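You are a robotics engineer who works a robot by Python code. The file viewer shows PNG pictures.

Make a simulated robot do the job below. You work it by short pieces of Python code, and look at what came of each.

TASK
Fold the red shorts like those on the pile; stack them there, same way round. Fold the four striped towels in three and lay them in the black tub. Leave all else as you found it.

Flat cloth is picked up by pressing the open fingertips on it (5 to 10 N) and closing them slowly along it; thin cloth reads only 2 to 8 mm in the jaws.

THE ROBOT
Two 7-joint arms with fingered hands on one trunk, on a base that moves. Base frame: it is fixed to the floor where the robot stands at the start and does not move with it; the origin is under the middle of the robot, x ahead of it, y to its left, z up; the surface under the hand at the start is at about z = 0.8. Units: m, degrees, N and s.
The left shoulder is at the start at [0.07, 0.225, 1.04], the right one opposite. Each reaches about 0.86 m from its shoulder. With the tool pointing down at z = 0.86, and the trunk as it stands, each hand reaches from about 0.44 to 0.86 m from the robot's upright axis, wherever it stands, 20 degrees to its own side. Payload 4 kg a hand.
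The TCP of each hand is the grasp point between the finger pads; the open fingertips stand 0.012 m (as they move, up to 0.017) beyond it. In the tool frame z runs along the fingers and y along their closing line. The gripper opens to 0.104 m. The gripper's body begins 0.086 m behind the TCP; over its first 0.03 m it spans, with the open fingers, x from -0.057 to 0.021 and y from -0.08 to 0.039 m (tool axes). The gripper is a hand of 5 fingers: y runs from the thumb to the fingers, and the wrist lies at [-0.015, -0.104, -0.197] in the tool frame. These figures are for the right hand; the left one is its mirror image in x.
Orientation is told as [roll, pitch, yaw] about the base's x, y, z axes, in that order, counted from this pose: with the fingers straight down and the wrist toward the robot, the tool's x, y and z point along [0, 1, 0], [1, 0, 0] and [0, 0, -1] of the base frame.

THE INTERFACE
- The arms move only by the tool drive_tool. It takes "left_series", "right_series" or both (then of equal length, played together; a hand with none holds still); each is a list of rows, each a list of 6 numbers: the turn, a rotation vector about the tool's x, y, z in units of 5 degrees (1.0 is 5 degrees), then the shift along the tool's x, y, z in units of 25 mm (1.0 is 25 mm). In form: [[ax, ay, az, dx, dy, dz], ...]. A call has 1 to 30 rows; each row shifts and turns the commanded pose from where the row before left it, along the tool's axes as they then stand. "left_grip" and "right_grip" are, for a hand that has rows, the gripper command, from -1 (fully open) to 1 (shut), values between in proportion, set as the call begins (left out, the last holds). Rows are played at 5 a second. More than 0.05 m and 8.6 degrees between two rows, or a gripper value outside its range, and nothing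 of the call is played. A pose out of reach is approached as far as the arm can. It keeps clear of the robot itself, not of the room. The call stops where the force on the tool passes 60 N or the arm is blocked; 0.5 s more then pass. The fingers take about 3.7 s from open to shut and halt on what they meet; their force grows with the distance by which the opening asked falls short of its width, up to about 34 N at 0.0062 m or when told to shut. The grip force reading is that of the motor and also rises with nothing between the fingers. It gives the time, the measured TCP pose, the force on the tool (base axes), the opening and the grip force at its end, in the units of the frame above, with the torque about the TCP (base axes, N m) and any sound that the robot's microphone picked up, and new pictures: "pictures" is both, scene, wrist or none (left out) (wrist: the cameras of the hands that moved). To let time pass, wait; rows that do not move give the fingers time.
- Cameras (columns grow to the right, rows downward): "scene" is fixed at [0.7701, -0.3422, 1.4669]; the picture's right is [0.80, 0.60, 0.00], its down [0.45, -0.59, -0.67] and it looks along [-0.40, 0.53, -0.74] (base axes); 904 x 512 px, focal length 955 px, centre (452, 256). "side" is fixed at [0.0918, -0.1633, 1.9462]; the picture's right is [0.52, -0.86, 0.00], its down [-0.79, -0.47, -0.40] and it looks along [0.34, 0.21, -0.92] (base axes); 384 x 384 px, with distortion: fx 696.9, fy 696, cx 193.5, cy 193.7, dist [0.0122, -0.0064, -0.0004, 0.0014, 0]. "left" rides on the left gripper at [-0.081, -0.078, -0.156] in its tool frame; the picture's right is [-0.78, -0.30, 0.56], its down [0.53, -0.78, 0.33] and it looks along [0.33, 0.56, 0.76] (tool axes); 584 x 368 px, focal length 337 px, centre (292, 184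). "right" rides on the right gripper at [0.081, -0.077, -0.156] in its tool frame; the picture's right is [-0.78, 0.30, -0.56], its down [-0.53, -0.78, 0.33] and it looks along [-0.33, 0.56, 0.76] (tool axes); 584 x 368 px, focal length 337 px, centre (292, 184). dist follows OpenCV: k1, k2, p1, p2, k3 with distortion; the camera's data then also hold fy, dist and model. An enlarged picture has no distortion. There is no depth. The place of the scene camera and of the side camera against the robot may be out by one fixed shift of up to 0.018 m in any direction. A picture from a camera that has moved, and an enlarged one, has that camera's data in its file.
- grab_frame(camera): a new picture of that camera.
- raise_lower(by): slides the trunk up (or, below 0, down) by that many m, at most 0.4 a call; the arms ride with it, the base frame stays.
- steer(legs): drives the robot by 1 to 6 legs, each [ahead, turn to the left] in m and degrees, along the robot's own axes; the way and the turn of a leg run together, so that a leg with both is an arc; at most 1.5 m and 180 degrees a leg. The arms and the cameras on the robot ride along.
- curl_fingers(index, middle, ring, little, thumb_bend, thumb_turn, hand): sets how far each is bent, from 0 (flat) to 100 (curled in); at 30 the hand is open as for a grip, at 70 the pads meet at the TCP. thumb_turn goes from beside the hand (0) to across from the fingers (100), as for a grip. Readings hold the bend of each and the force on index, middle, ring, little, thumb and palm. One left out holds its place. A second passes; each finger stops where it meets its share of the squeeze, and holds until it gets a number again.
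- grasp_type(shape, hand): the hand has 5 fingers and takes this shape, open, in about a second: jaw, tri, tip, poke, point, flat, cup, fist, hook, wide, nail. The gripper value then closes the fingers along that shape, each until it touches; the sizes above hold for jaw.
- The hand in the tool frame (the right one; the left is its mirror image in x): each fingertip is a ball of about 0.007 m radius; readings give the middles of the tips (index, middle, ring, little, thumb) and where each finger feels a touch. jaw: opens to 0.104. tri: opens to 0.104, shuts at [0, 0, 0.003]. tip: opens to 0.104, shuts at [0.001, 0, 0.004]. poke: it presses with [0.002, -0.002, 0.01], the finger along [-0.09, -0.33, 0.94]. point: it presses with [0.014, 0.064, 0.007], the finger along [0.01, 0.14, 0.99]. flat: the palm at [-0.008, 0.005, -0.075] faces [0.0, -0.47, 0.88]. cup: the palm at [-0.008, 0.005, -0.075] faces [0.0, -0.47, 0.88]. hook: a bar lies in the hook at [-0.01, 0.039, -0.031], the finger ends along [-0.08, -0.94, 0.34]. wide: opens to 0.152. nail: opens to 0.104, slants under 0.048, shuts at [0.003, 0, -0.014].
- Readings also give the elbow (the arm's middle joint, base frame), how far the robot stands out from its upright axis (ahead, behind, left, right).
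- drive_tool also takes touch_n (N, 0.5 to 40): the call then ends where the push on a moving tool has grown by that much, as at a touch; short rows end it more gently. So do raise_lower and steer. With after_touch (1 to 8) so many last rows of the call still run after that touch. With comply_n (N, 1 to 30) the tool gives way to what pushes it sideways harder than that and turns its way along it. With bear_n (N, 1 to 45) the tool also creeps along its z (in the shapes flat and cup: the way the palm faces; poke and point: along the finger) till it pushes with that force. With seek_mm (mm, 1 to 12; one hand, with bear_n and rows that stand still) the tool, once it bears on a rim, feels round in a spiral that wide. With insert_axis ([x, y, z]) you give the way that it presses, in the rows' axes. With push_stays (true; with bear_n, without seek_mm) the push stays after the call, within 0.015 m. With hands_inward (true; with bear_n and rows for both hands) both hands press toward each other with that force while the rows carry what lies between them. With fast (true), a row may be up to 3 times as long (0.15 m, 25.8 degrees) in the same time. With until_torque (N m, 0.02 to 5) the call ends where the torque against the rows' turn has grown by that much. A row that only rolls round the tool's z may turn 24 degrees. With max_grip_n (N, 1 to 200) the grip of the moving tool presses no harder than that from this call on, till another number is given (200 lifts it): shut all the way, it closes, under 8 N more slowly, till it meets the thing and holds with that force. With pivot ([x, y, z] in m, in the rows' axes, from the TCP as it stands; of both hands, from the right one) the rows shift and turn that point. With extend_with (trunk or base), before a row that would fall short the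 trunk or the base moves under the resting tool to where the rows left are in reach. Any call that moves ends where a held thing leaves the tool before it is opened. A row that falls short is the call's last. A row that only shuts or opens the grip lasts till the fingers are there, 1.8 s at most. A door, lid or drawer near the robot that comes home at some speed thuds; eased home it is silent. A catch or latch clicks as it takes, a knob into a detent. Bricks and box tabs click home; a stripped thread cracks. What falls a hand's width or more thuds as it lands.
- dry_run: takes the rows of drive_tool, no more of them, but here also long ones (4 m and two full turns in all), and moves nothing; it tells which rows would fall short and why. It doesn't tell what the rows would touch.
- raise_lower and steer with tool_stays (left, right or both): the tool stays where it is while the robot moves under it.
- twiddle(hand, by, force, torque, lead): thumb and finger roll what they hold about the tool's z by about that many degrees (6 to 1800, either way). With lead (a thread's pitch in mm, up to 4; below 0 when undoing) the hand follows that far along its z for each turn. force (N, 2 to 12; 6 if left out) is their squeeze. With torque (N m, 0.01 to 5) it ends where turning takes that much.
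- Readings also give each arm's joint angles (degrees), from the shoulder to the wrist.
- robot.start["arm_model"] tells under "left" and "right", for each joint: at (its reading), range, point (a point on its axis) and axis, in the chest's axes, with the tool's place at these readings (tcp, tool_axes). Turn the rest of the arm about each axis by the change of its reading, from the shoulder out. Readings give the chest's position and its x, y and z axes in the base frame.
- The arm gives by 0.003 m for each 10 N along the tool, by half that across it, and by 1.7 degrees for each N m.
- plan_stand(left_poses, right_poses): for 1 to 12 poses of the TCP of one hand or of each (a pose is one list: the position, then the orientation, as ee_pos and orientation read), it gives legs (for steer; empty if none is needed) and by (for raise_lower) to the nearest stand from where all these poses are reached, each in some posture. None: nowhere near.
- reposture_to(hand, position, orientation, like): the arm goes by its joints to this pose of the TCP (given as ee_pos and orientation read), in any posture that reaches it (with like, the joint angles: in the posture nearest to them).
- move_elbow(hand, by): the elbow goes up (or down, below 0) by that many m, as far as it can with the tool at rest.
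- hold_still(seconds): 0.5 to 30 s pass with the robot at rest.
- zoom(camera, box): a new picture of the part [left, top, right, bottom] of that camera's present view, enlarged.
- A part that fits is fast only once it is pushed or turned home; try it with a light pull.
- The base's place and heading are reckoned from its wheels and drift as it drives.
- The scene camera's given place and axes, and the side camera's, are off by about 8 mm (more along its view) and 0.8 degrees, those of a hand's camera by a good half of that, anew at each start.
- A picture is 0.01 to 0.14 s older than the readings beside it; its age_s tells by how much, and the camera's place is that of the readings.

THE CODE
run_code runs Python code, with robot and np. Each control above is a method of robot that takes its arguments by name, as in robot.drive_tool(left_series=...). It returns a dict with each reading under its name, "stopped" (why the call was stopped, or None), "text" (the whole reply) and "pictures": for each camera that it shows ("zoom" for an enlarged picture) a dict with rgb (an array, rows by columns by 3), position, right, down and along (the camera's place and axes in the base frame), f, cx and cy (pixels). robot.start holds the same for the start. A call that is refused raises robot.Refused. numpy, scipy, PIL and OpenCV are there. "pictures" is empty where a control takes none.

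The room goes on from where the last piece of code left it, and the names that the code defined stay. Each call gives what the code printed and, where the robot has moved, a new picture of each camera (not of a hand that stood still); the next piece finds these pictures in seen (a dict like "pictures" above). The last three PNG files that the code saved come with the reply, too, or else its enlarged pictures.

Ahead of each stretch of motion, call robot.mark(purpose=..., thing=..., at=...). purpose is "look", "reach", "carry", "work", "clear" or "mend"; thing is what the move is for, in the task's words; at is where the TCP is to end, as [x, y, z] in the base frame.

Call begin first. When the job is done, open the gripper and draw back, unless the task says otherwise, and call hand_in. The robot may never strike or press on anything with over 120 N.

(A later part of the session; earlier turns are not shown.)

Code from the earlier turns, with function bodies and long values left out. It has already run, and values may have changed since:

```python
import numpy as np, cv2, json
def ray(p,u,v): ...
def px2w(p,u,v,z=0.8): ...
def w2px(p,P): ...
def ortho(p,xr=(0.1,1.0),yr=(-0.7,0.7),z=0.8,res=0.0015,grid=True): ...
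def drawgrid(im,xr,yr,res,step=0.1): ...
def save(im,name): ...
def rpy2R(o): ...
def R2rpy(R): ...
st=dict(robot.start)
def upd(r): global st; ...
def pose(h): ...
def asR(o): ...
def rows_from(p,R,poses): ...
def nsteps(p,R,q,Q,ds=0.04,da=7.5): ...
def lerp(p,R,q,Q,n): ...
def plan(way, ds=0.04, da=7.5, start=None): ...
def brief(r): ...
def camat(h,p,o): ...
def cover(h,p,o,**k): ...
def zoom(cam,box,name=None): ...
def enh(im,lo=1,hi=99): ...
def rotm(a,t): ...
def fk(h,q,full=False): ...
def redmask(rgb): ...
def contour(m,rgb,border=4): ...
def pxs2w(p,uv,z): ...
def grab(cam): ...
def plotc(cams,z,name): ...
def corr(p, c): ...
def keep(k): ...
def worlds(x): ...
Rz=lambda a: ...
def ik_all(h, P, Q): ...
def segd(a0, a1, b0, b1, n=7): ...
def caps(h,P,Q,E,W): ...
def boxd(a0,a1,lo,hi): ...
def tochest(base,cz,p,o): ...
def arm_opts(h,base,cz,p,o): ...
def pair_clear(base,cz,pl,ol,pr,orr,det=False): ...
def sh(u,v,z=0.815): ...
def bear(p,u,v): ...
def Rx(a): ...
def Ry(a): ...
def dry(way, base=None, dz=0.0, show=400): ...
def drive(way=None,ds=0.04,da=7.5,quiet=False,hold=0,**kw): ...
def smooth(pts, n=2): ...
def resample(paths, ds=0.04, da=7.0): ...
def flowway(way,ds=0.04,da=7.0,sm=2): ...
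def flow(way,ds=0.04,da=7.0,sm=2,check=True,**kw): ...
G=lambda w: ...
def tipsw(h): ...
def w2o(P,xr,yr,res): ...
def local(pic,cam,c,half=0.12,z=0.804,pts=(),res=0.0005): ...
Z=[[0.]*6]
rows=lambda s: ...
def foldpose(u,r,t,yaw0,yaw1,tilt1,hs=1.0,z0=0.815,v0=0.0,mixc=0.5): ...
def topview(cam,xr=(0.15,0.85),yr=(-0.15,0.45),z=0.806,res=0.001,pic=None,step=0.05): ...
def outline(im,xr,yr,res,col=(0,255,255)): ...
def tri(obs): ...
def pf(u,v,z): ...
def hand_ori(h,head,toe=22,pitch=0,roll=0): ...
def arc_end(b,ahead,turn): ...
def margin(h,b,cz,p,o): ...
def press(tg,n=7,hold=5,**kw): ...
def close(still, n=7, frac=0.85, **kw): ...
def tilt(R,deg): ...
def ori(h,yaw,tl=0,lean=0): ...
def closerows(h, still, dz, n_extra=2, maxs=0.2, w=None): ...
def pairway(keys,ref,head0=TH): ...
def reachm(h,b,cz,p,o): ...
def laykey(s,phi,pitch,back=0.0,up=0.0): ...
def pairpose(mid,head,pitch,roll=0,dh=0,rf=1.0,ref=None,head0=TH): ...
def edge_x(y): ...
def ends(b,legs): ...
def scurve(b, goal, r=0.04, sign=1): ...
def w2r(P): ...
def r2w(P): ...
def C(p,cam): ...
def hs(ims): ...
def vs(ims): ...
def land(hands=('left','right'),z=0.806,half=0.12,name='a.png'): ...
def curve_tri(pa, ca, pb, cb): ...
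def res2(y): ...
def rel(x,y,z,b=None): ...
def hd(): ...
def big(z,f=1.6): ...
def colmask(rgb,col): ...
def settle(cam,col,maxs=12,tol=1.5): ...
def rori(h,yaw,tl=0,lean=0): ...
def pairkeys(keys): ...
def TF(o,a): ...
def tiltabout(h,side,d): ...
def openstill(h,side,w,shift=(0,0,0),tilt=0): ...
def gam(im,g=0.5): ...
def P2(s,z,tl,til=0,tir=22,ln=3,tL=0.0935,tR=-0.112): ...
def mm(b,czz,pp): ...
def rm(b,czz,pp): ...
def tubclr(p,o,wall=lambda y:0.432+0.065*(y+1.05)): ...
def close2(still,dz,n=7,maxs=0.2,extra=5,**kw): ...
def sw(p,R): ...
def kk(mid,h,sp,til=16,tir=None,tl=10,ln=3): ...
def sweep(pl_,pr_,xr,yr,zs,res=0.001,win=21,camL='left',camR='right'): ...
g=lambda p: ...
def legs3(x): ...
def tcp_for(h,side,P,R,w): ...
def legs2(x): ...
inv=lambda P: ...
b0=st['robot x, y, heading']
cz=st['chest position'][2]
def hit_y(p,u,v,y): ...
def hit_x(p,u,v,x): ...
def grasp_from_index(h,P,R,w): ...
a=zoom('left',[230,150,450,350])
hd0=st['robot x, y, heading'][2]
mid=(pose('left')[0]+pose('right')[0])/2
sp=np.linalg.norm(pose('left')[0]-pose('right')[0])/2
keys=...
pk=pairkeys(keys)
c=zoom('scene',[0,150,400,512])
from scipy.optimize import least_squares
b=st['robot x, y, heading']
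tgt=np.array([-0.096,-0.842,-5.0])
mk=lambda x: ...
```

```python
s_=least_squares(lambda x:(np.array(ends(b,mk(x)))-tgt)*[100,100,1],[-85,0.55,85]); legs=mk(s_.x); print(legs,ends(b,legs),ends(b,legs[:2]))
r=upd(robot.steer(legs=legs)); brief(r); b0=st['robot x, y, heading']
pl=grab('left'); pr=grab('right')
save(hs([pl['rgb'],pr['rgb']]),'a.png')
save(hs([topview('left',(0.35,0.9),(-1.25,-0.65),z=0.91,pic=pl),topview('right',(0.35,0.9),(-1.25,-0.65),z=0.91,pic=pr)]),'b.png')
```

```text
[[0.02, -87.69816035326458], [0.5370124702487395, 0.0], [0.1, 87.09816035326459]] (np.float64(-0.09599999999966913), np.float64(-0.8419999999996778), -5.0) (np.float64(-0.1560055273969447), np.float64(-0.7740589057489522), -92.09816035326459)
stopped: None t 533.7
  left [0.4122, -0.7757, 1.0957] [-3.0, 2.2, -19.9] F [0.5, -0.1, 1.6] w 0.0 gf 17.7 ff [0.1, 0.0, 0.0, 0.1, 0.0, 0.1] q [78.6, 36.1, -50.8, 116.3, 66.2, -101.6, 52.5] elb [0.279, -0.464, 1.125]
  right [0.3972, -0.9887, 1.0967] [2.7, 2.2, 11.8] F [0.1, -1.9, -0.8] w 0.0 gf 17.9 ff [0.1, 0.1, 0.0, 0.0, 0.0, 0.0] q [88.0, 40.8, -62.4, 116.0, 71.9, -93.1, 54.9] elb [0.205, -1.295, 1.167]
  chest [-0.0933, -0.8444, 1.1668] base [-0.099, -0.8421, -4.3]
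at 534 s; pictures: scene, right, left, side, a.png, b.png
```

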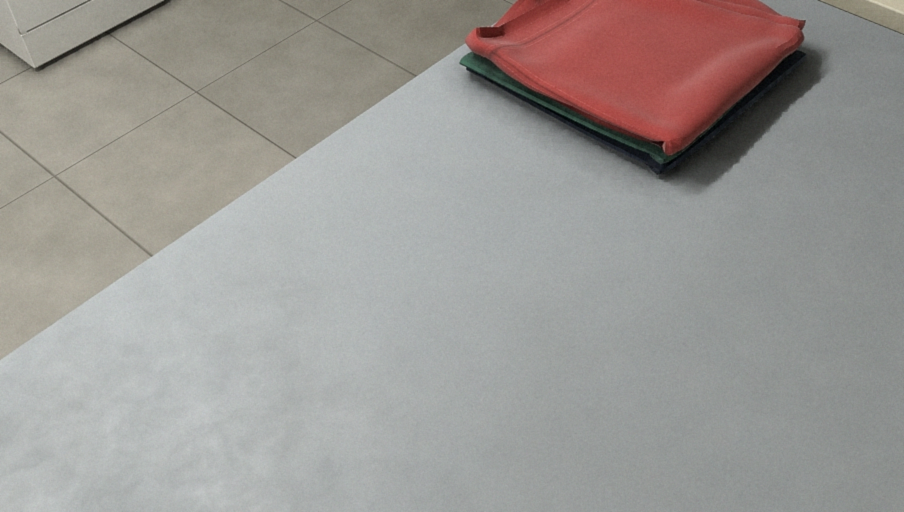

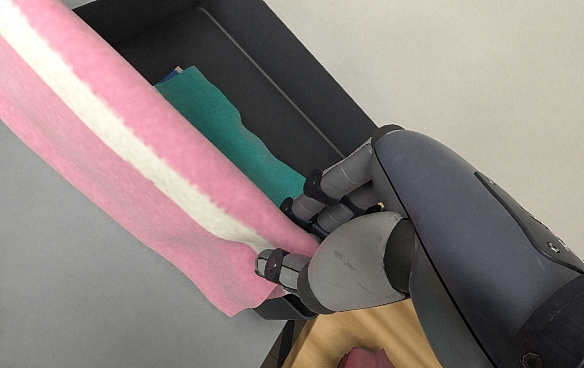

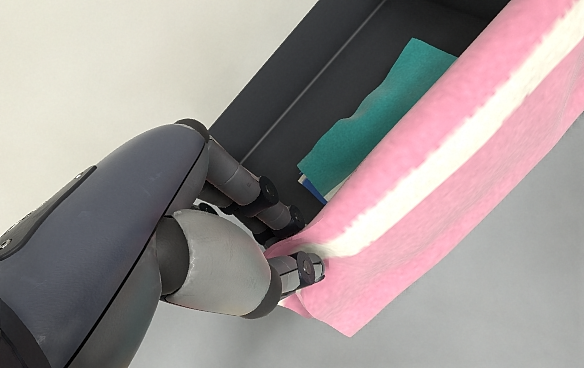

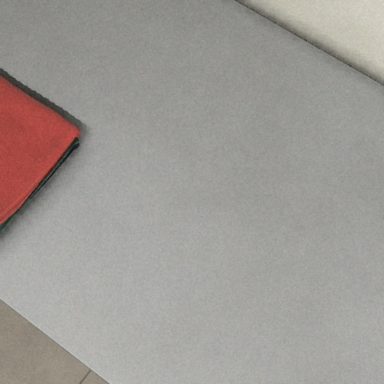

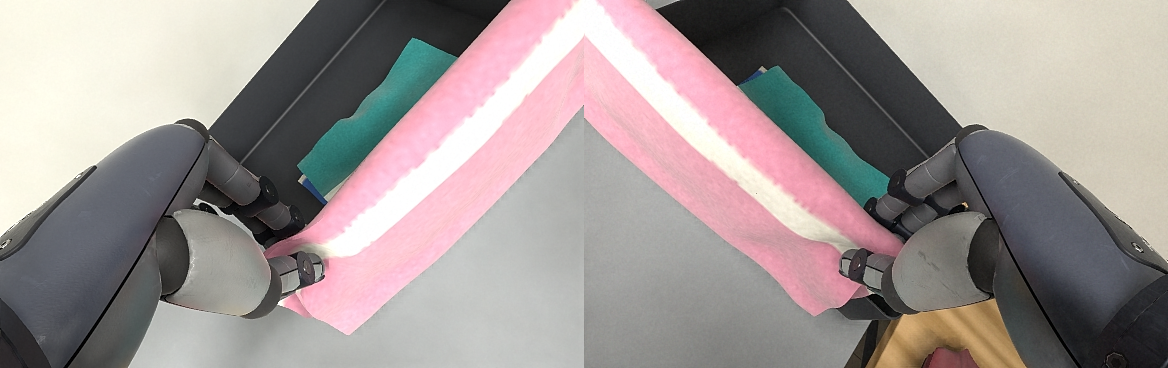

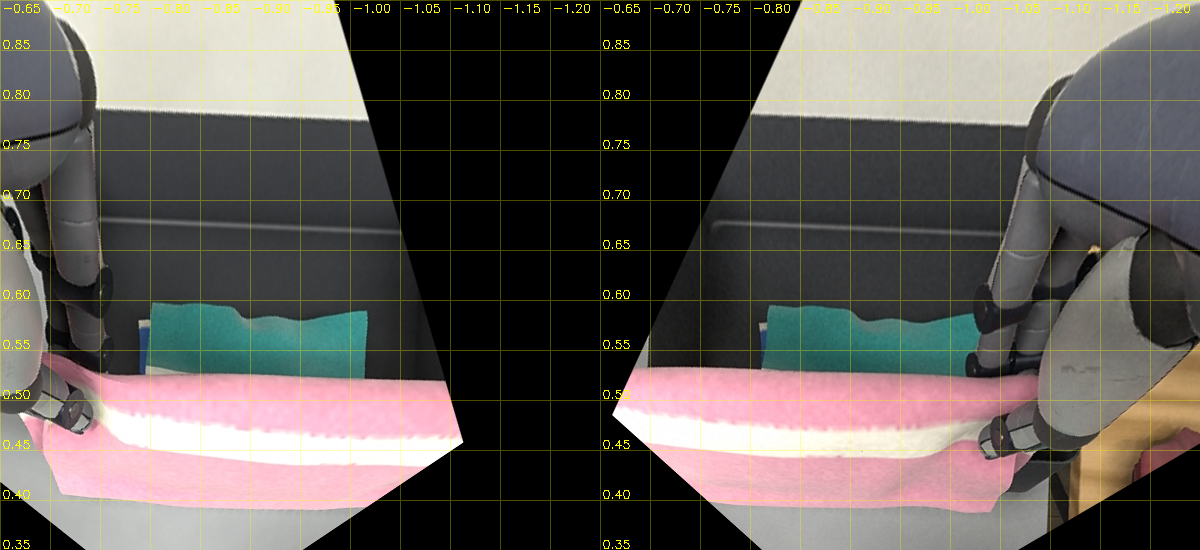

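```python
a=zoom('left',[270,20,470,220]); b_=zoom('right',[130,30,330,230])
save(hs([gam(a['rgb']),gam(b_['rgb'])]) if True else None,'a.png')
PL=C(pl,'left'); PR=C(pr,'right')
print(tri([(PL,298,165),(PR,193,67)]), tri([(PL,297,180),(PR,177,67)]))
print(a['rgb'].shape)
```

```text
(array([ 0.644, -0.801,  0.847]), [0.8, 0.8]) (array([ 0.639, -0.781,  0.828]), [1.5, 1.6])
(368, 584, 3)
at 535 s; pictures: a.png
```

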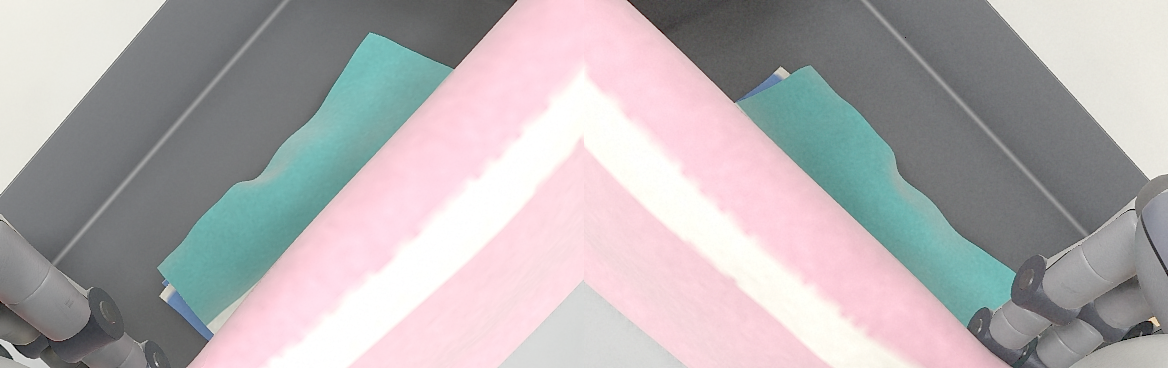

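```python
for z in (0.835,0.845): print(z,px2w(PL,413,38,z),px2w(PL,298,165,z))
print('far rim',px2w(PL,212,131,0.91),px2w(PL,320,0,0.91),px2w(PR,262,0,0.91),px2w(PR,378,126,0.91))
print('floor corner',px2w(PR,200,8,0.806))
TB=TF((0.610,-0.930),-2.5); top=0.848
sp=0.1067
keys=[kk(TB(-0.16,0.02,1.09),-3.5,sp,16,16,2),kk(TB(-0.11,0,1.06),-2.5,sp,16,16,2),kk(TB(-0.11,0,top+0.125),-2.5,sp,16,16,2),kk(TB(-0.087,0,top+0.085),-2.5,sp,16,16,4),kk(TB(-0.045,0,top+0.048),-2.5,sp,16,16,7),kk(TB(0.0,0,top+0.025),-2.5,sp,16,16,9)]
pk=pairkeys(keys)
for i in range(len(keys)): print(np.round(keys[i][0],3),pair_clear(b0,cz,*pk['left'][i],*pk['right'][i]))
print(dry(pk))
```

```text
0.835 [ 0.645 -1.058  0.835] [ 0.655 -0.8    0.835]
0.845 [ 0.637 -1.052  0.845] [ 0.647 -0.8    0.845]
far rim [ 0.78 -0.75  0.91] [ 0.776 -1.019  0.91 ] [ 0.785 -0.8    0.91 ] [ 0.777 -1.075  0.91 ]
floor corner [ 0.782 -0.714  0.806]
[ 0.451 -0.903  1.09 ] 0.053381253904237286
[ 0.5   -0.925  1.06 ] 0.053383039894726675
[ 0.5   -0.925  0.973] 0.053383039894726675
[ 0.523 -0.926  0.933] 0.050229480485089475
[ 0.565 -0.928  0.896] 0.045416426562994675
[ 0.61  -0.93   0.873] 0.042158281822933394
every row is in reach
at 535 s; pictures: scene, side
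```

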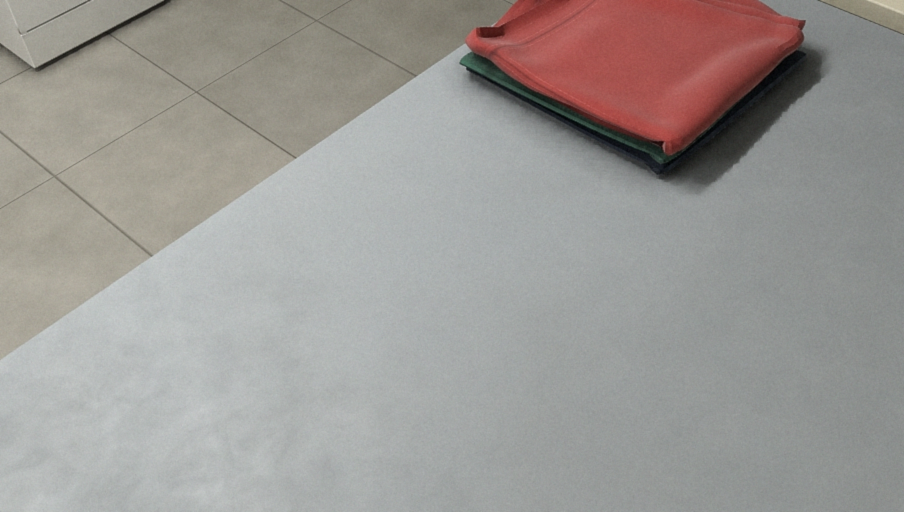

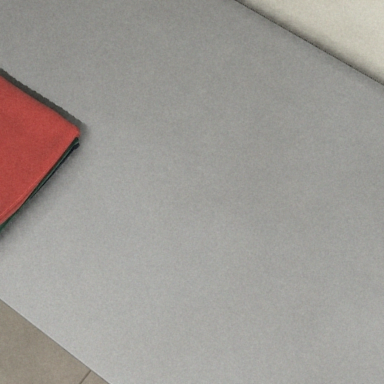

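```python
Cs=C(c,'scene')
for y in (-0.125,-0.13,-0.135): print(y,'base corner',np.round(hit_y(Cs,215,243,y),3),'dbl corner',np.round(hit_y(Cs,215,158,y),3),'stripe',np.round(hit_y(Cs,170,103,y),3))
for x in (0.345,0.355,0.365): print(x,np.round(hit_x(Cs,0,375,x),3),np.round(hit_x(Cs,100,314,x),3),np.round(hit_x(Cs,0,187,x),3))
for y in (-0.745,-0.75,-0.755): print(np.round(hit_y(PL,349,335,y),3))
for y in (-1.01,-1.015,-1.02): print(np.round(hit_y(PR,230,316,y),3))
```

```text
-0.125 base corner [ 0.325 -0.125  0.928] dbl corner [ 0.358 -0.125  1.015] stripe [ 0.336 -0.125  1.038]
-0.13 base corner [ 0.336 -0.13   0.941] dbl corner [ 0.368 -0.13   1.027] stripe [ 0.346 -0.13   1.048]
-0.135 base corner [ 0.347 -0.135  0.954] dbl corner [ 0.378 -0.135  1.038] stripe [ 0.357 -0.135  1.059]
0.345 [ 0.345 -0.247  0.976] [ 0.345 -0.198  0.966] [ 0.345 -0.209  1.065]
0.355 [ 0.355 -0.249  0.988] [ 0.355 -0.201  0.978] [ 0.355 -0.212  1.075]
0.365 [ 0.365 -0.251  1.   ] [ 0.365 -0.204  0.99 ] [ 0.365 -0.214  1.085]
[ 0.38  -0.745  1.016]
[ 0.377 -0.75   1.032]
[ 0.373 -0.755  1.048]
[ 0.367 -1.01   1.008]
[ 0.371 -1.015  0.992]
[ 0.374 -1.02   0.975]
at 535 s; pictures: none, as the robot has not moved
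```

```python
top=0.846
keys=[kk(TB(-0.16,0.02,1.085),-3.5,sp,16,16,2),kk(TB(-0.118,0,1.05),-2.5,sp,16,16,2),kk(TB(-0.116,0,top+0.118),-2.5,sp,16,16,3),kk(TB(-0.092,0,top+0.086),-2.5,sp,16,16,5),kk(TB(-0.047,0,top+0.049),-2.5,sp,16,16,8),kk(TB(-0.005,0,top+0.026),-2.5,sp,16,16,11)]
r=flow(pairkeys(keys),ds=0.025)
a=zoom('left',[230,100,584,368]); b_=zoom('right',[0,100,354,368])
save(hs([a['rgb'],b_['rgb']]),'a.png')
```

```text
stopped: None t 538.4
  left [0.6096, -0.8231, 0.8722] [-3.0, 10.8, -18.6] F [-1.0, -1.4, 1.3] w 0.0 gf 17.7 ff [0.1, 0.1, 0.0, 0.1, 0.0, 0.0] q [70.2, 12.6, -63.2, 54.1, 53.9, -70.1, 23.3] elb [0.306, -0.594, 1.065]
  right [0.5995, -1.0363, 0.8721] [2.9, 10.7, 13.5] F [0.8, 1.1, -3.0] w 0.0 gf 18.3 ff [0.0, 0.0, 0.0, 0.1, 0.1, 0.0] q [73.3, 20.8, -70.1, 54.3, 65.8, -65.5, 14.6] elb [0.255, -1.196, 1.082]
  chest [-0.0938, -0.8443, 1.1666] base [-0.0991, -0.8421, -4.3]
at 538 s; pictures: scene, right, left, side, a.png
```

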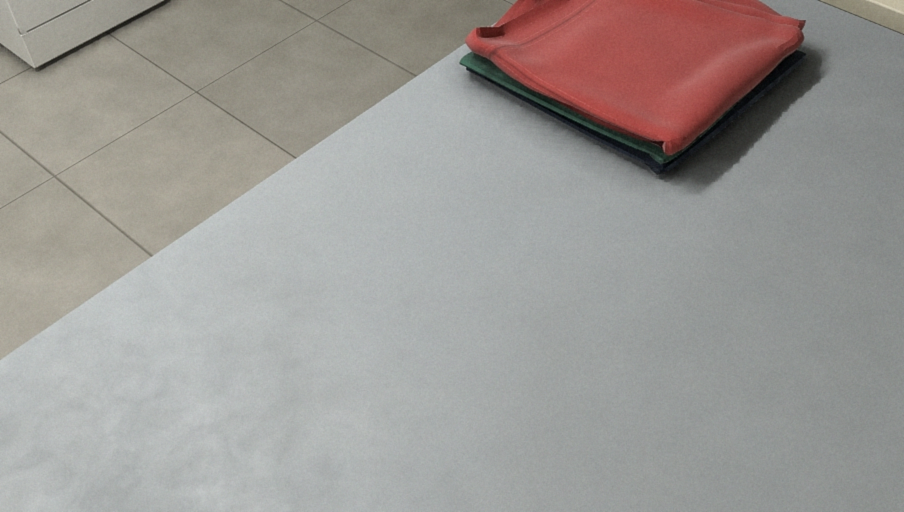

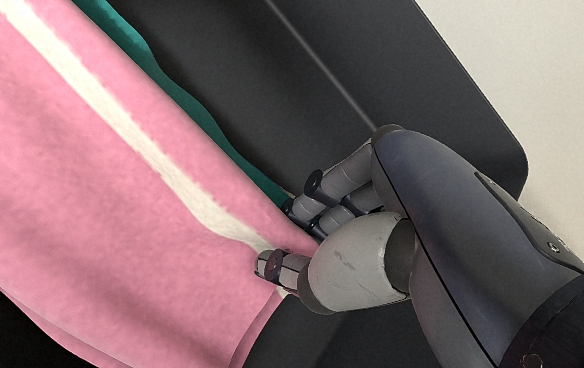

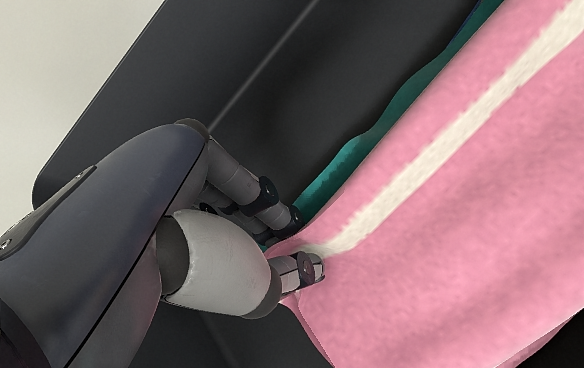

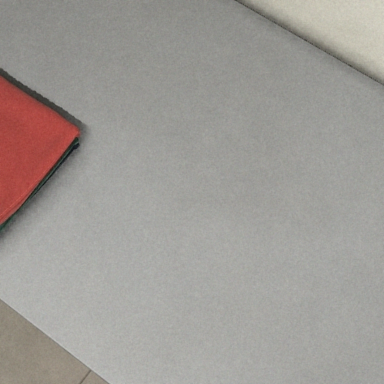

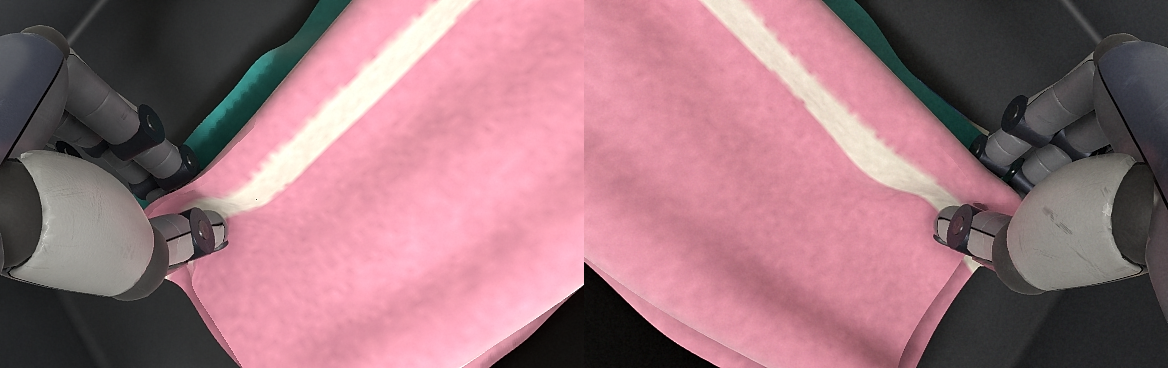

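```python
A=C(a,'left'); B=C(b_,'right')
for z in (0.85,0.865): print(z,'dbl',np.round(px2w(A,470,366,z),3),np.round(px2w(A,583,286,z),3),np.round(px2w(B,0,262,z),3),np.round(px2w(B,160,366,z),3),'base',np.round(px2w(A,490,366,z),3),np.round(px2w(B,50,330,z),3),'hinge',np.round(px2w(A,300,55,z),3))
for h in ('left','right'): print(h,np.round(tipsw(h),3).tolist())
save(hs([topview(h,(0.42,0.72),(-1.12,-0.74),z=0.86,res=0.0007) for h in ('left','right')]),'a.png')
```

```text
0.85 dbl [ 0.506 -0.854  0.85 ] [ 0.502 -0.897  0.85 ] [ 0.499 -0.949  0.85 ] [ 0.502 -1.011  0.85 ] base [ 0.503 -0.858  0.85 ] [ 0.492 -0.975  0.85 ] hinge [ 0.625 -0.901  0.85 ]
0.865 dbl [ 0.509 -0.856  0.865] [ 0.505 -0.895  0.865] [ 0.502 -0.951  0.865] [ 0.505 -1.008  0.865] base [ 0.506 -0.86   0.865] [ 0.496 -0.975  0.865] hinge [ 0.619 -0.9    0.865]
left [[0.611, -0.831, 0.866], [0.613, -0.815, 0.866], [0.618, -0.796, 0.87], [0.626, -0.783, 0.882], [0.596, -0.823, 0.871]]
right [[0.605, -1.028, 0.866], [0.605, -1.048, 0.866], [0.603, -1.063, 0.872], [0.613, -1.077, 0.881], [0.585, -1.033, 0.871]]
at 538 s; pictures: a.png
```

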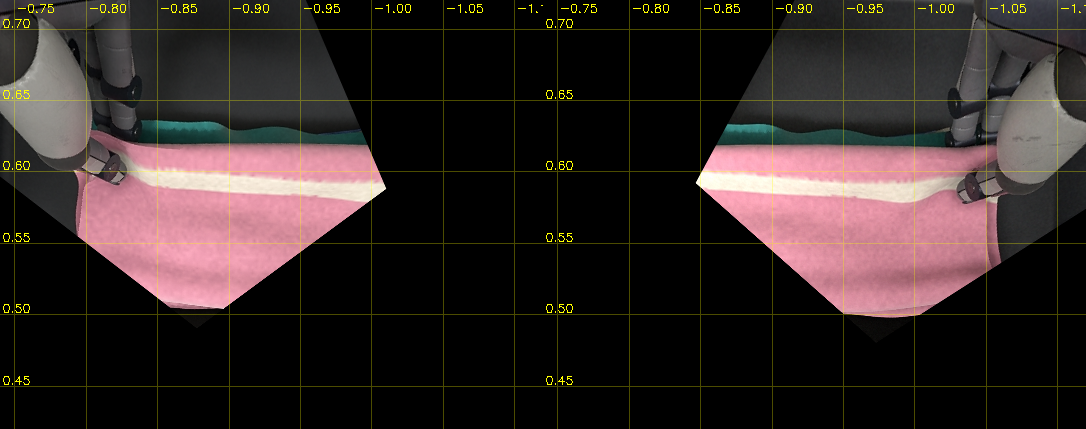

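```python
u=Rz(-2.5)@np.array([1,0,0])
way={h:[openstill(h,'thumb',0.02,0.002*u+[0,0,0.001],-4),openstill(h,'thumb',0.05,0.005*u+[0,0,0.002],-10),openstill(h,'thumb',0.055,0.017*u+[0,0,0.004],-11)] for h in ('left','right')}
robot.mark(purpose='clear',thing='pink striped towel in the tub',at=[float(x) for x in way['left'][-1][0]+[0,0,0.05]])
w=resample({h:[pose(h)]+way[h] for h in way},0.0045,7)
rs={h:Z*1+rows_from(*pose(h),w[h]) for h in w}
print(len(rs['left']),dry(way))
r=upd(robot.drive_tool(left_series=rs['left'],right_series=rs['right'],left_grip=G(0.055),right_grip=G(0.055))); brief(r)
```

```text
11 every row is in reach
stopped: None t 541.9
  left [0.6524, -0.8318, 0.8765] [-3.1, 0.4, -17.9] F [0.5, -0.9, 0.6] w 0.0549 gf 0.0 ff [0.0, 0.1, 0.0, 0.0, 0.0, 0.0] q [69.5, 11.5, -62.3, 50.7, 49.0, -58.8, 23.3] elb [0.305, -0.6, 1.061]
  right [0.6436, -1.0311, 0.8767] [3.0, 0.0, 13.0] F [0.8, -0.7, 0.1] w 0.0555 gf 0.0 ff [0.0, 0.0, 0.0, 0.1, 0.0, 0.0] q [72.7, 19.4, -69.9, 50.8, 63.2, -53.4, 13.8] elb [0.256, -1.189, 1.079]
  chest [-0.0933, -0.8445, 1.1669] base [-0.099, -0.8421, -4.3]
at 542 s; pictures: scene, right, left, side
```

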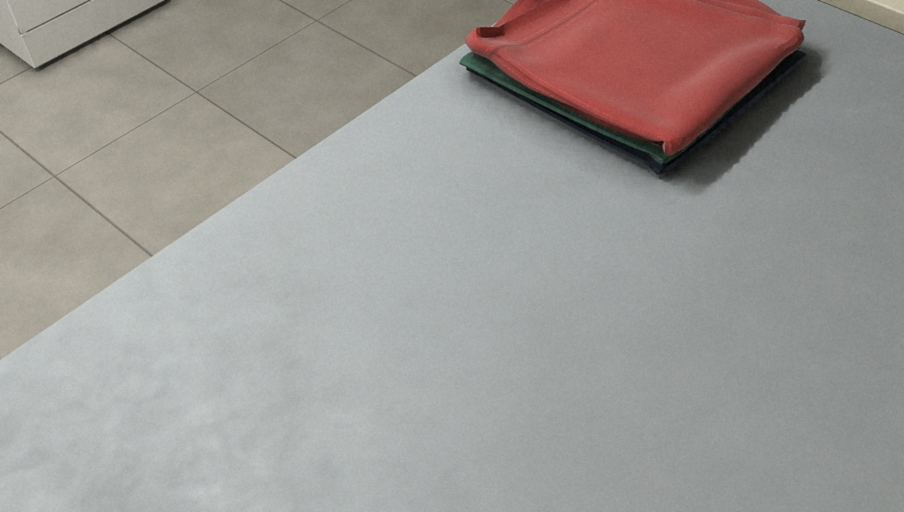

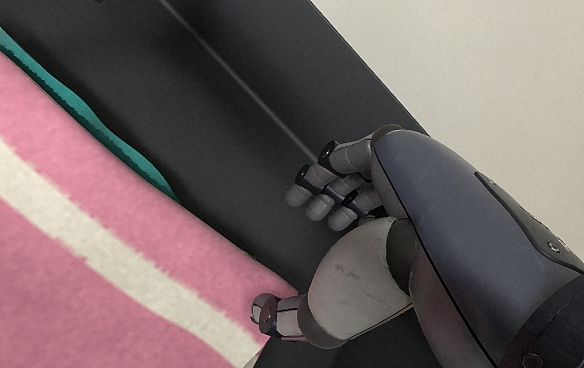

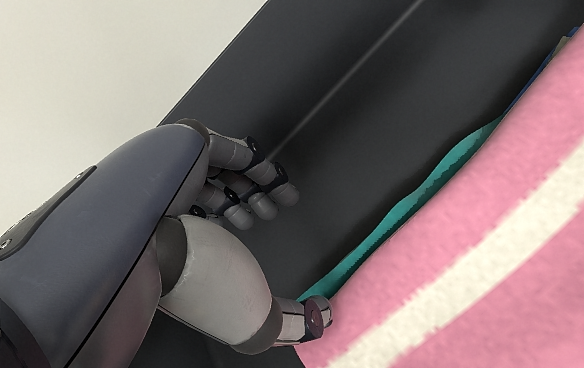

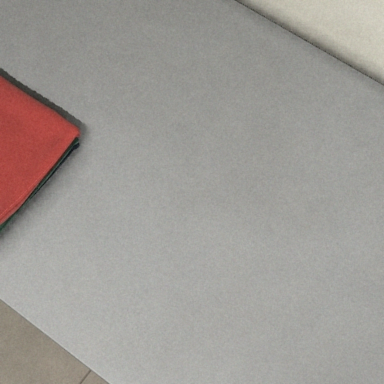

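```python
hd0=st['robot x, y, heading'][2]
mid=(pose('left')[0]+pose('right')[0])/2; sp=0.10
keys=[kk(mid+[0.0,0,0.05],-2.5,0.102,15.5,15.5,0),kk(mid+[-0.06,0.015,0.13],-3,0.115,16,16,0),kk(rel(0.56,0,1.06),hd0,0.13,16,16,-3)]
pk=pairkeys(keys)
for i in range(3): print(pair_clear(b0,cz,*pk['left'][i],*pk['right'][i]))
r=flow(pk,ds=0.04)
pl=grab('left'); pr=grab('right')
save(hs([topview('left',(0.40,0.85),(-1.2,-0.65),z=0.86,pic=pl),topview('right',(0.40,0.85),(-1.2,-0.65),z=0.86,pic=pr)]),'b.png')
```

```text
0.045433228889055516
0.07308708656945356
0.1076428173547116
stopped: None t 544.7
  left [0.4678, -0.7547, 1.0601] [-2.7, -3.4, -20.2] F [-0.1, 0.9, 0.5] w 0.0549 gf 0.1 ff [0.1, 0.0, 0.0, 0.0, 0.1, 0.1] q [73.3, 41.1, -53.1, 112.6, 58.9, -88.6, 44.7] elb [0.259, -0.44, 1.104]
  right [0.4491, -1.0127, 1.0604] [2.8, -2.8, 11.6] F [0.8, 0.4, -1.3] w 0.0555 gf 0.2 ff [0.1, 0.0, 0.0, 0.0, 0.0, 0.0] q [81.8, 43.8, -64.0, 111.8, 63.5, -82.6, 48.4] elb [0.192, -1.307, 1.14]
  chest [-0.0932, -0.8444, 1.1666] base [-0.0991, -0.8421, -4.3]
at 545 s; pictures: scene, right, left, side, b.png
```

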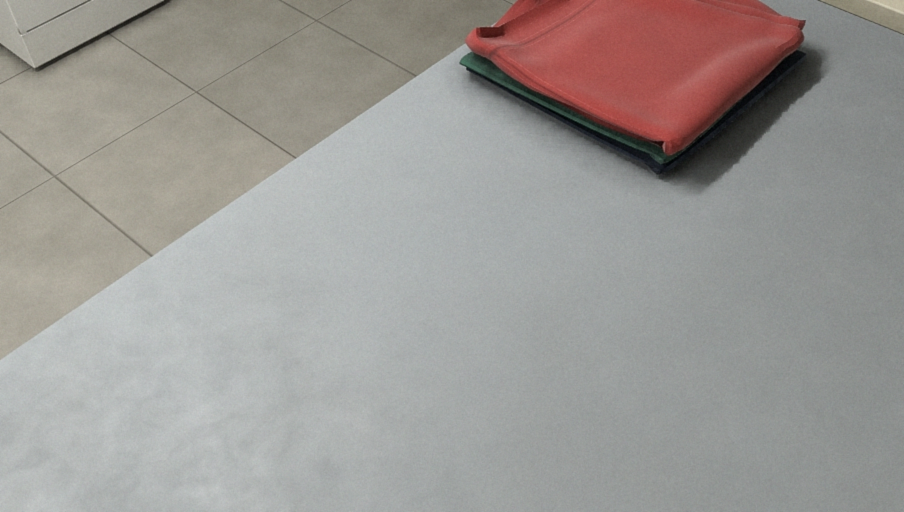

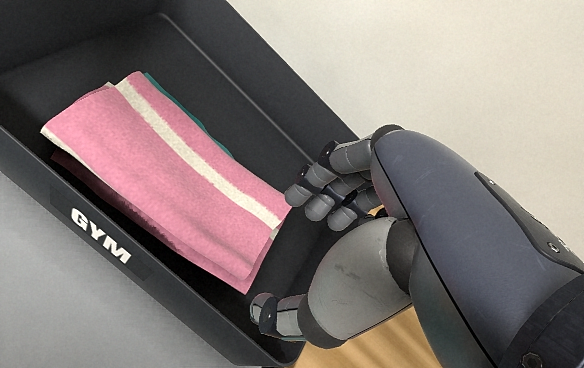

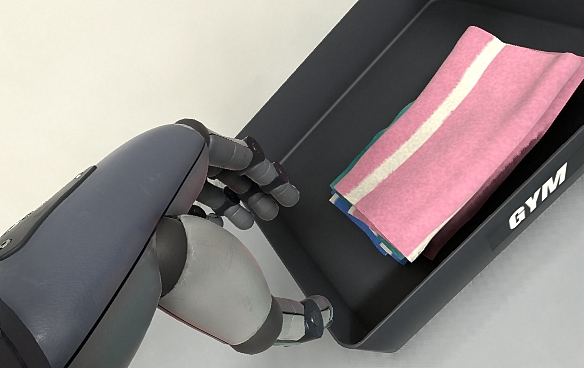

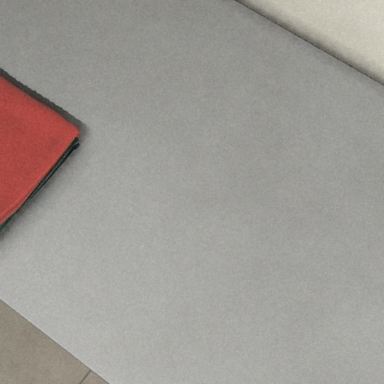

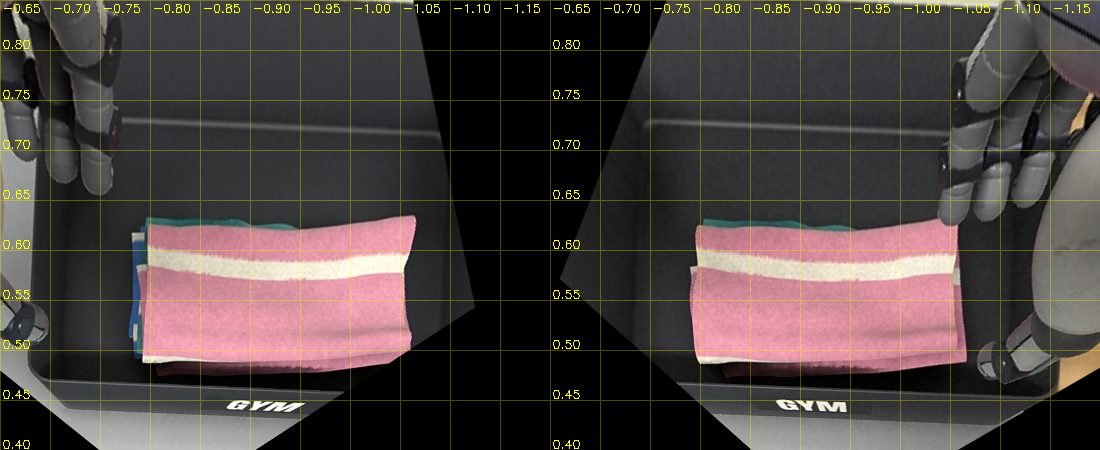

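```python
a=zoom('left',[310,10,584,290]); b_=zoom('right',[20,50,310,310])
save(vs([big(a,1.8),big(b_,1.8)]),'a.png')
save(vs([cv2.resize(gam(a['rgb']),None,fx=1.8,fy=1.8),cv2.resize(gam(b_['rgb']),None,fx=1.8,fy=1.8)]),'b.png')
zs=np.arange(0.81,0.90,0.002)
Zm,S=sweep(pl,pr,(0.46,0.66),(-1.08,-0.78),zs)
print(np.round(Zm[::15,::25],3)); print(np.round(S[::15,::25],1))
```

```text
[[0.812 0.838 0.836 0.82  0.814 0.816 0.826 0.81  0.826 0.832 0.836 0.882 0.86 ]
 [0.848 0.858 0.834 0.834 0.836 0.814 0.83  0.836 0.832 0.846 0.84  0.82  0.854]
 [0.858 0.848 0.874 0.854 0.836 0.85  0.81  0.846 0.846 0.848 0.854 0.81  0.856]
 [0.826 0.862 0.894 0.876 0.862 0.856 0.816 0.816 0.856 0.86  0.864 0.816 0.864]
 [0.81  0.864 0.864 0.862 0.86  0.86  0.822 0.834 0.836 0.854 0.844 0.836 0.876]
 [0.85  0.862 0.86  0.858 0.858 0.856 0.856 0.854 0.844 0.85  0.848 0.848 0.846]
 [0.842 0.862 0.896 0.89  0.874 0.87  0.882 0.854 0.854 0.854 0.858 0.846 0.844]
 [0.892 0.866 0.898 0.898 0.896 0.894 0.892 0.892 0.856 0.856 0.858 0.846 0.848]
 [0.858 0.866 0.864 0.862 0.864 0.862 0.862 0.862 0.858 0.856 0.858 0.846 0.848]
 [0.832 0.864 0.862 0.862 0.864 0.864 0.864 0.864 0.86  0.856 0.858 0.85  0.85 ]
 [0.834 0.86  0.862 0.816 0.864 0.83  0.816 0.816 0.866 0.862 0.866 0.854 0.81 ]
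 [0.848 0.85  0.838 0.862 0.866 0.868 0.868 0.866 0.864 0.856 0.844 0.83  0.81 ]
 [0.858 0.812 0.814 0.822 0.82  0.84  0.898 0.838 0.842 0.854 0.842 0.81  0.81 ]
 [0.852 0.856 0.848 0.846 0.848 0.842 0.858 0.856 0.832 0.818 0.81  0.81  0.81 ]]
[[ 0.5  0.9  0.9  1.   0.9  0.8  0.9  0.9  0.8  0.9  0.9  0.6  0.4]
 [ 0.8  0.7  0.8  0.9  0.7  0.7  0.9  0.8  0.9  0.9  0.9  0.5  0.3]
 [ 0.6  0.5  0.8  0.9  0.8  0.8  0.8  0.9  0.9  1.   0.9  0.5  0.6]
 [ 0.3  0.7  0.8  0.8  0.8  0.8  0.9  0.9  0.9  0.8  0.9  0.8  0.4]
 [ 0.5  0.9  0.8  0.8  0.8  0.9  0.9  0.9  0.9  0.9  0.9  0.9  0.4]
 [ 0.7  0.8  0.9  0.9  0.9  0.9  0.9  0.9  0.9  1.   1.   0.9  0.5]
 [ 0.3  0.6  0.9  1.   0.9  0.9  0.9  0.9  0.9  0.9  0.9  0.8  0.5]
 [ 0.3  0.8  0.9  0.9  0.9  0.9  0.7  0.9  0.8  0.9  0.8  0.7  0.5]
 [ 0.6  0.9  0.9  0.8  0.9  0.9  0.8  0.8  0.8  0.9  0.9  0.7  0.7]
 [ 0.3  0.9  0.9  0.9  0.9  0.9  0.9  0.9  0.9  1.   0.9  0.8  0.7]
 [ 0.4  0.9  0.9  1.   1.   0.9  0.9  0.9  1.   1.   1.   0.7  0.8]
 [ 0.5  1.   0.9  1.   1.   1.   1.   1.   0.9  0.9  0.9  0.9 -1. ]
 [ 0.8  0.8  0.9  0.9  0.9  0.9  1.   1.   1.   0.7  0.6 -1.  -1. ]
 [ 0.9  1.   1.   1.   1.   0.9  0.9  1.   0.9  0.5 -1.  -1.  -1. ]]
at 545 s; pictures: a.png, b.png
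```

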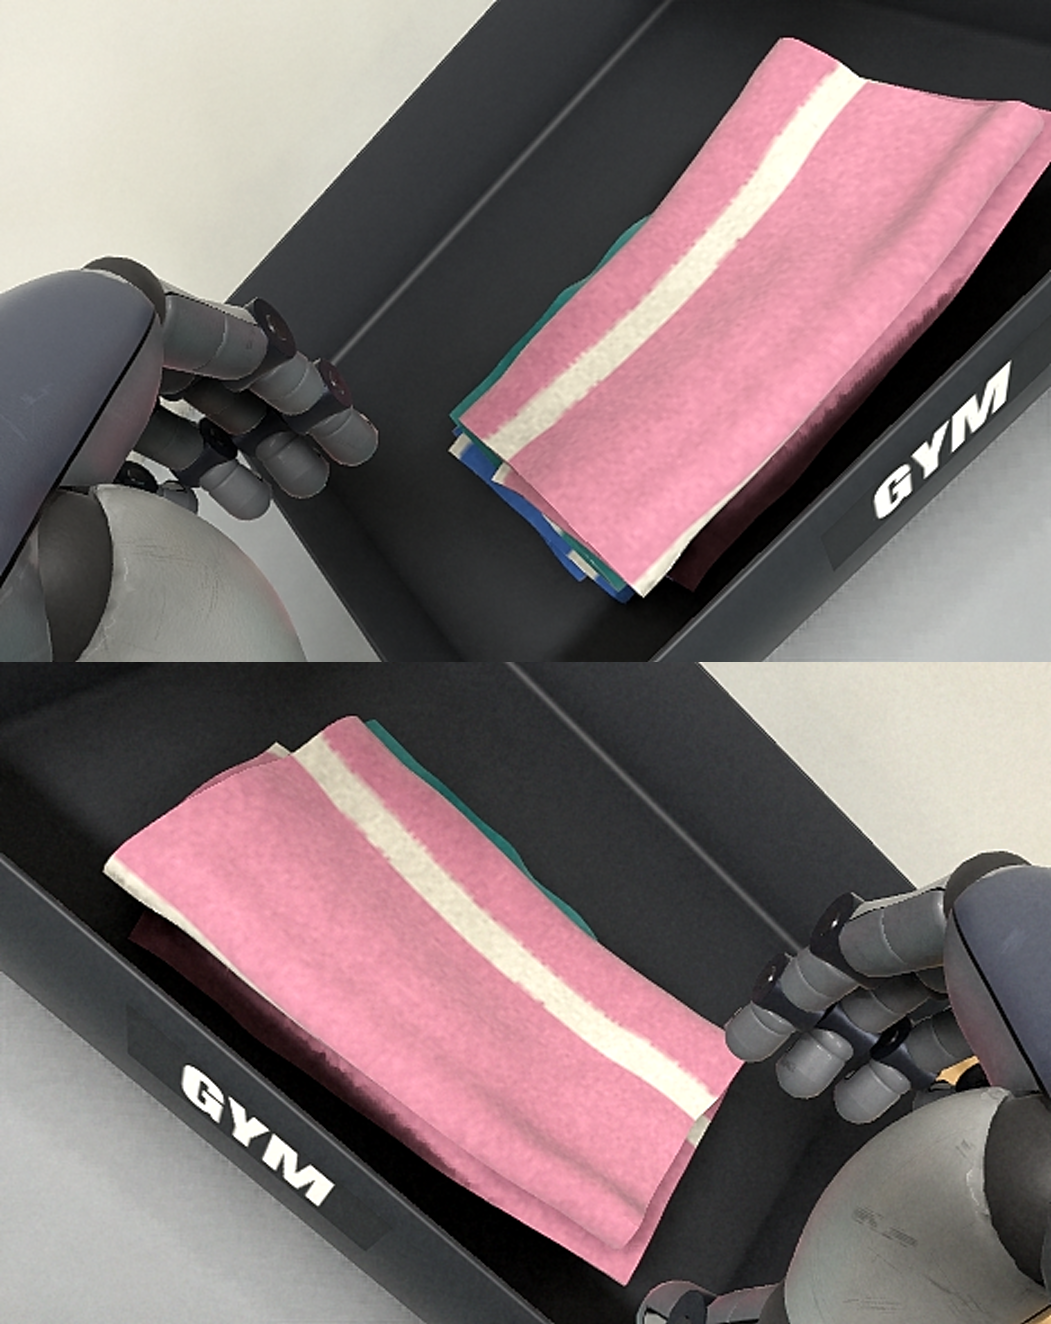

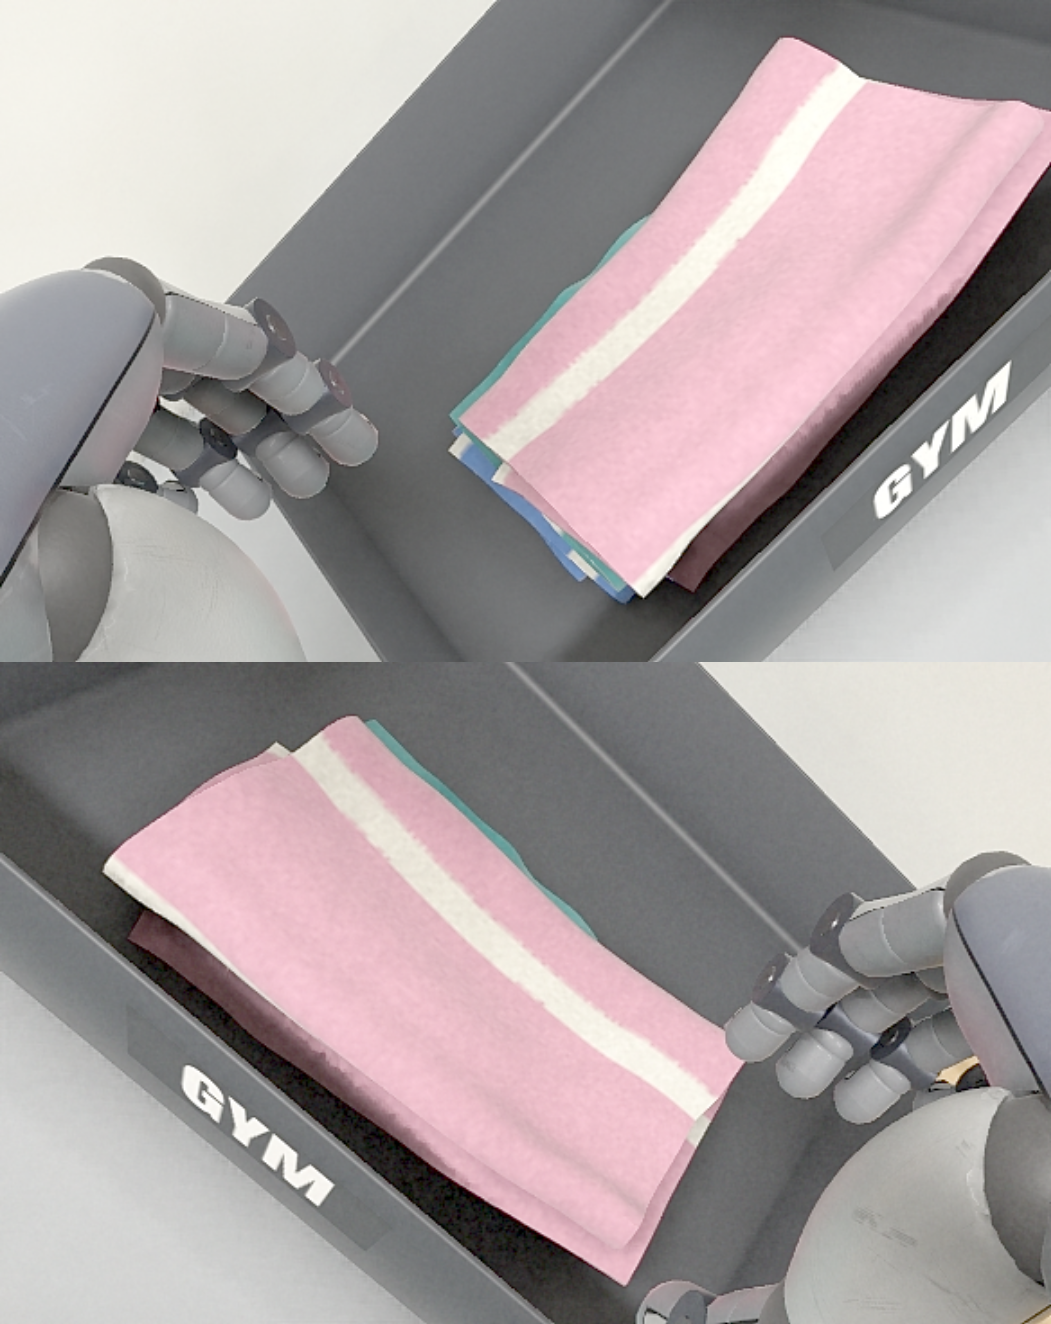

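```python
b=st['robot x, y, heading']; tgt=np.array([-0.29,-0.505,-5.0])
mk=lambda x:[[-0.05,float(x[0])],[float(x[1]),0.0],[-0.05,float(x[2])]]
s_=least_squares(lambda x:(np.array(ends(b,mk(x)))-tgt)*[100,100,1],[-60,-0.3,60]); legs=mk(s_.x); print(legs,ends(b,legs),ends(b,legs[:1]))
robot.mark(purpose='reach',thing='yellow striped towel',at=[0.36,-0.44,0.83])
r=upd(robot.steer(legs=legs)); brief(r); b0=st['robot x, y, heading']
pl=grab('left'); pr=grab('right')
save(hs([topview('left',(0.1,0.55),(-0.75,-0.3),z=0.82,pic=pl,res=0.0008),topview('right',(0.1,0.55),(-0.75,-0.3),z=0.82,pic=pr,res=0.0008)]),'b.png')
```

```text
[[-0.05, -63.56117763590088], [-0.30327464871422516, 0.0], [-0.05, 62.86117763590088]] (np.float64(-0.28999999999987036), np.float64(-0.5050000000001831), -5.000000000000007) (np.float64(-0.13746901648166393), np.float64(-0.8141407382642493), -67.86117763590089)
stopped: None t 552.5
  left [0.2732, -0.4134, 1.0603] [-2.7, -3.4, -20.6] F [-1.2, 1.0, 0.8] w 0.0549 gf 0.0 ff [0.1, 0.0, 0.0, 0.1, 0.1, 0.1] q [73.3, 41.1, -53.0, 112.7, 59.0, -88.7, 44.7] elb [0.068, -0.097, 1.104]
  right [0.2533, -0.6715, 1.0612] [2.8, -2.8, 11.2] F [1.3, -0.2, -1.5] w 0.0555 gf 0.1 ff [0.0, 0.0, 0.1, 0.1, 0.0, 0.0] q [81.8, 43.7, -63.9, 111.8, 63.5, -82.7, 48.4] elb [-0.006, -0.964, 1.14]
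  chest [-0.2878, -0.4992, 1.1666] base [-0.2849, -0.5007, -4.7]
at 552 s; pictures: scene, right, left, side, b.png
```

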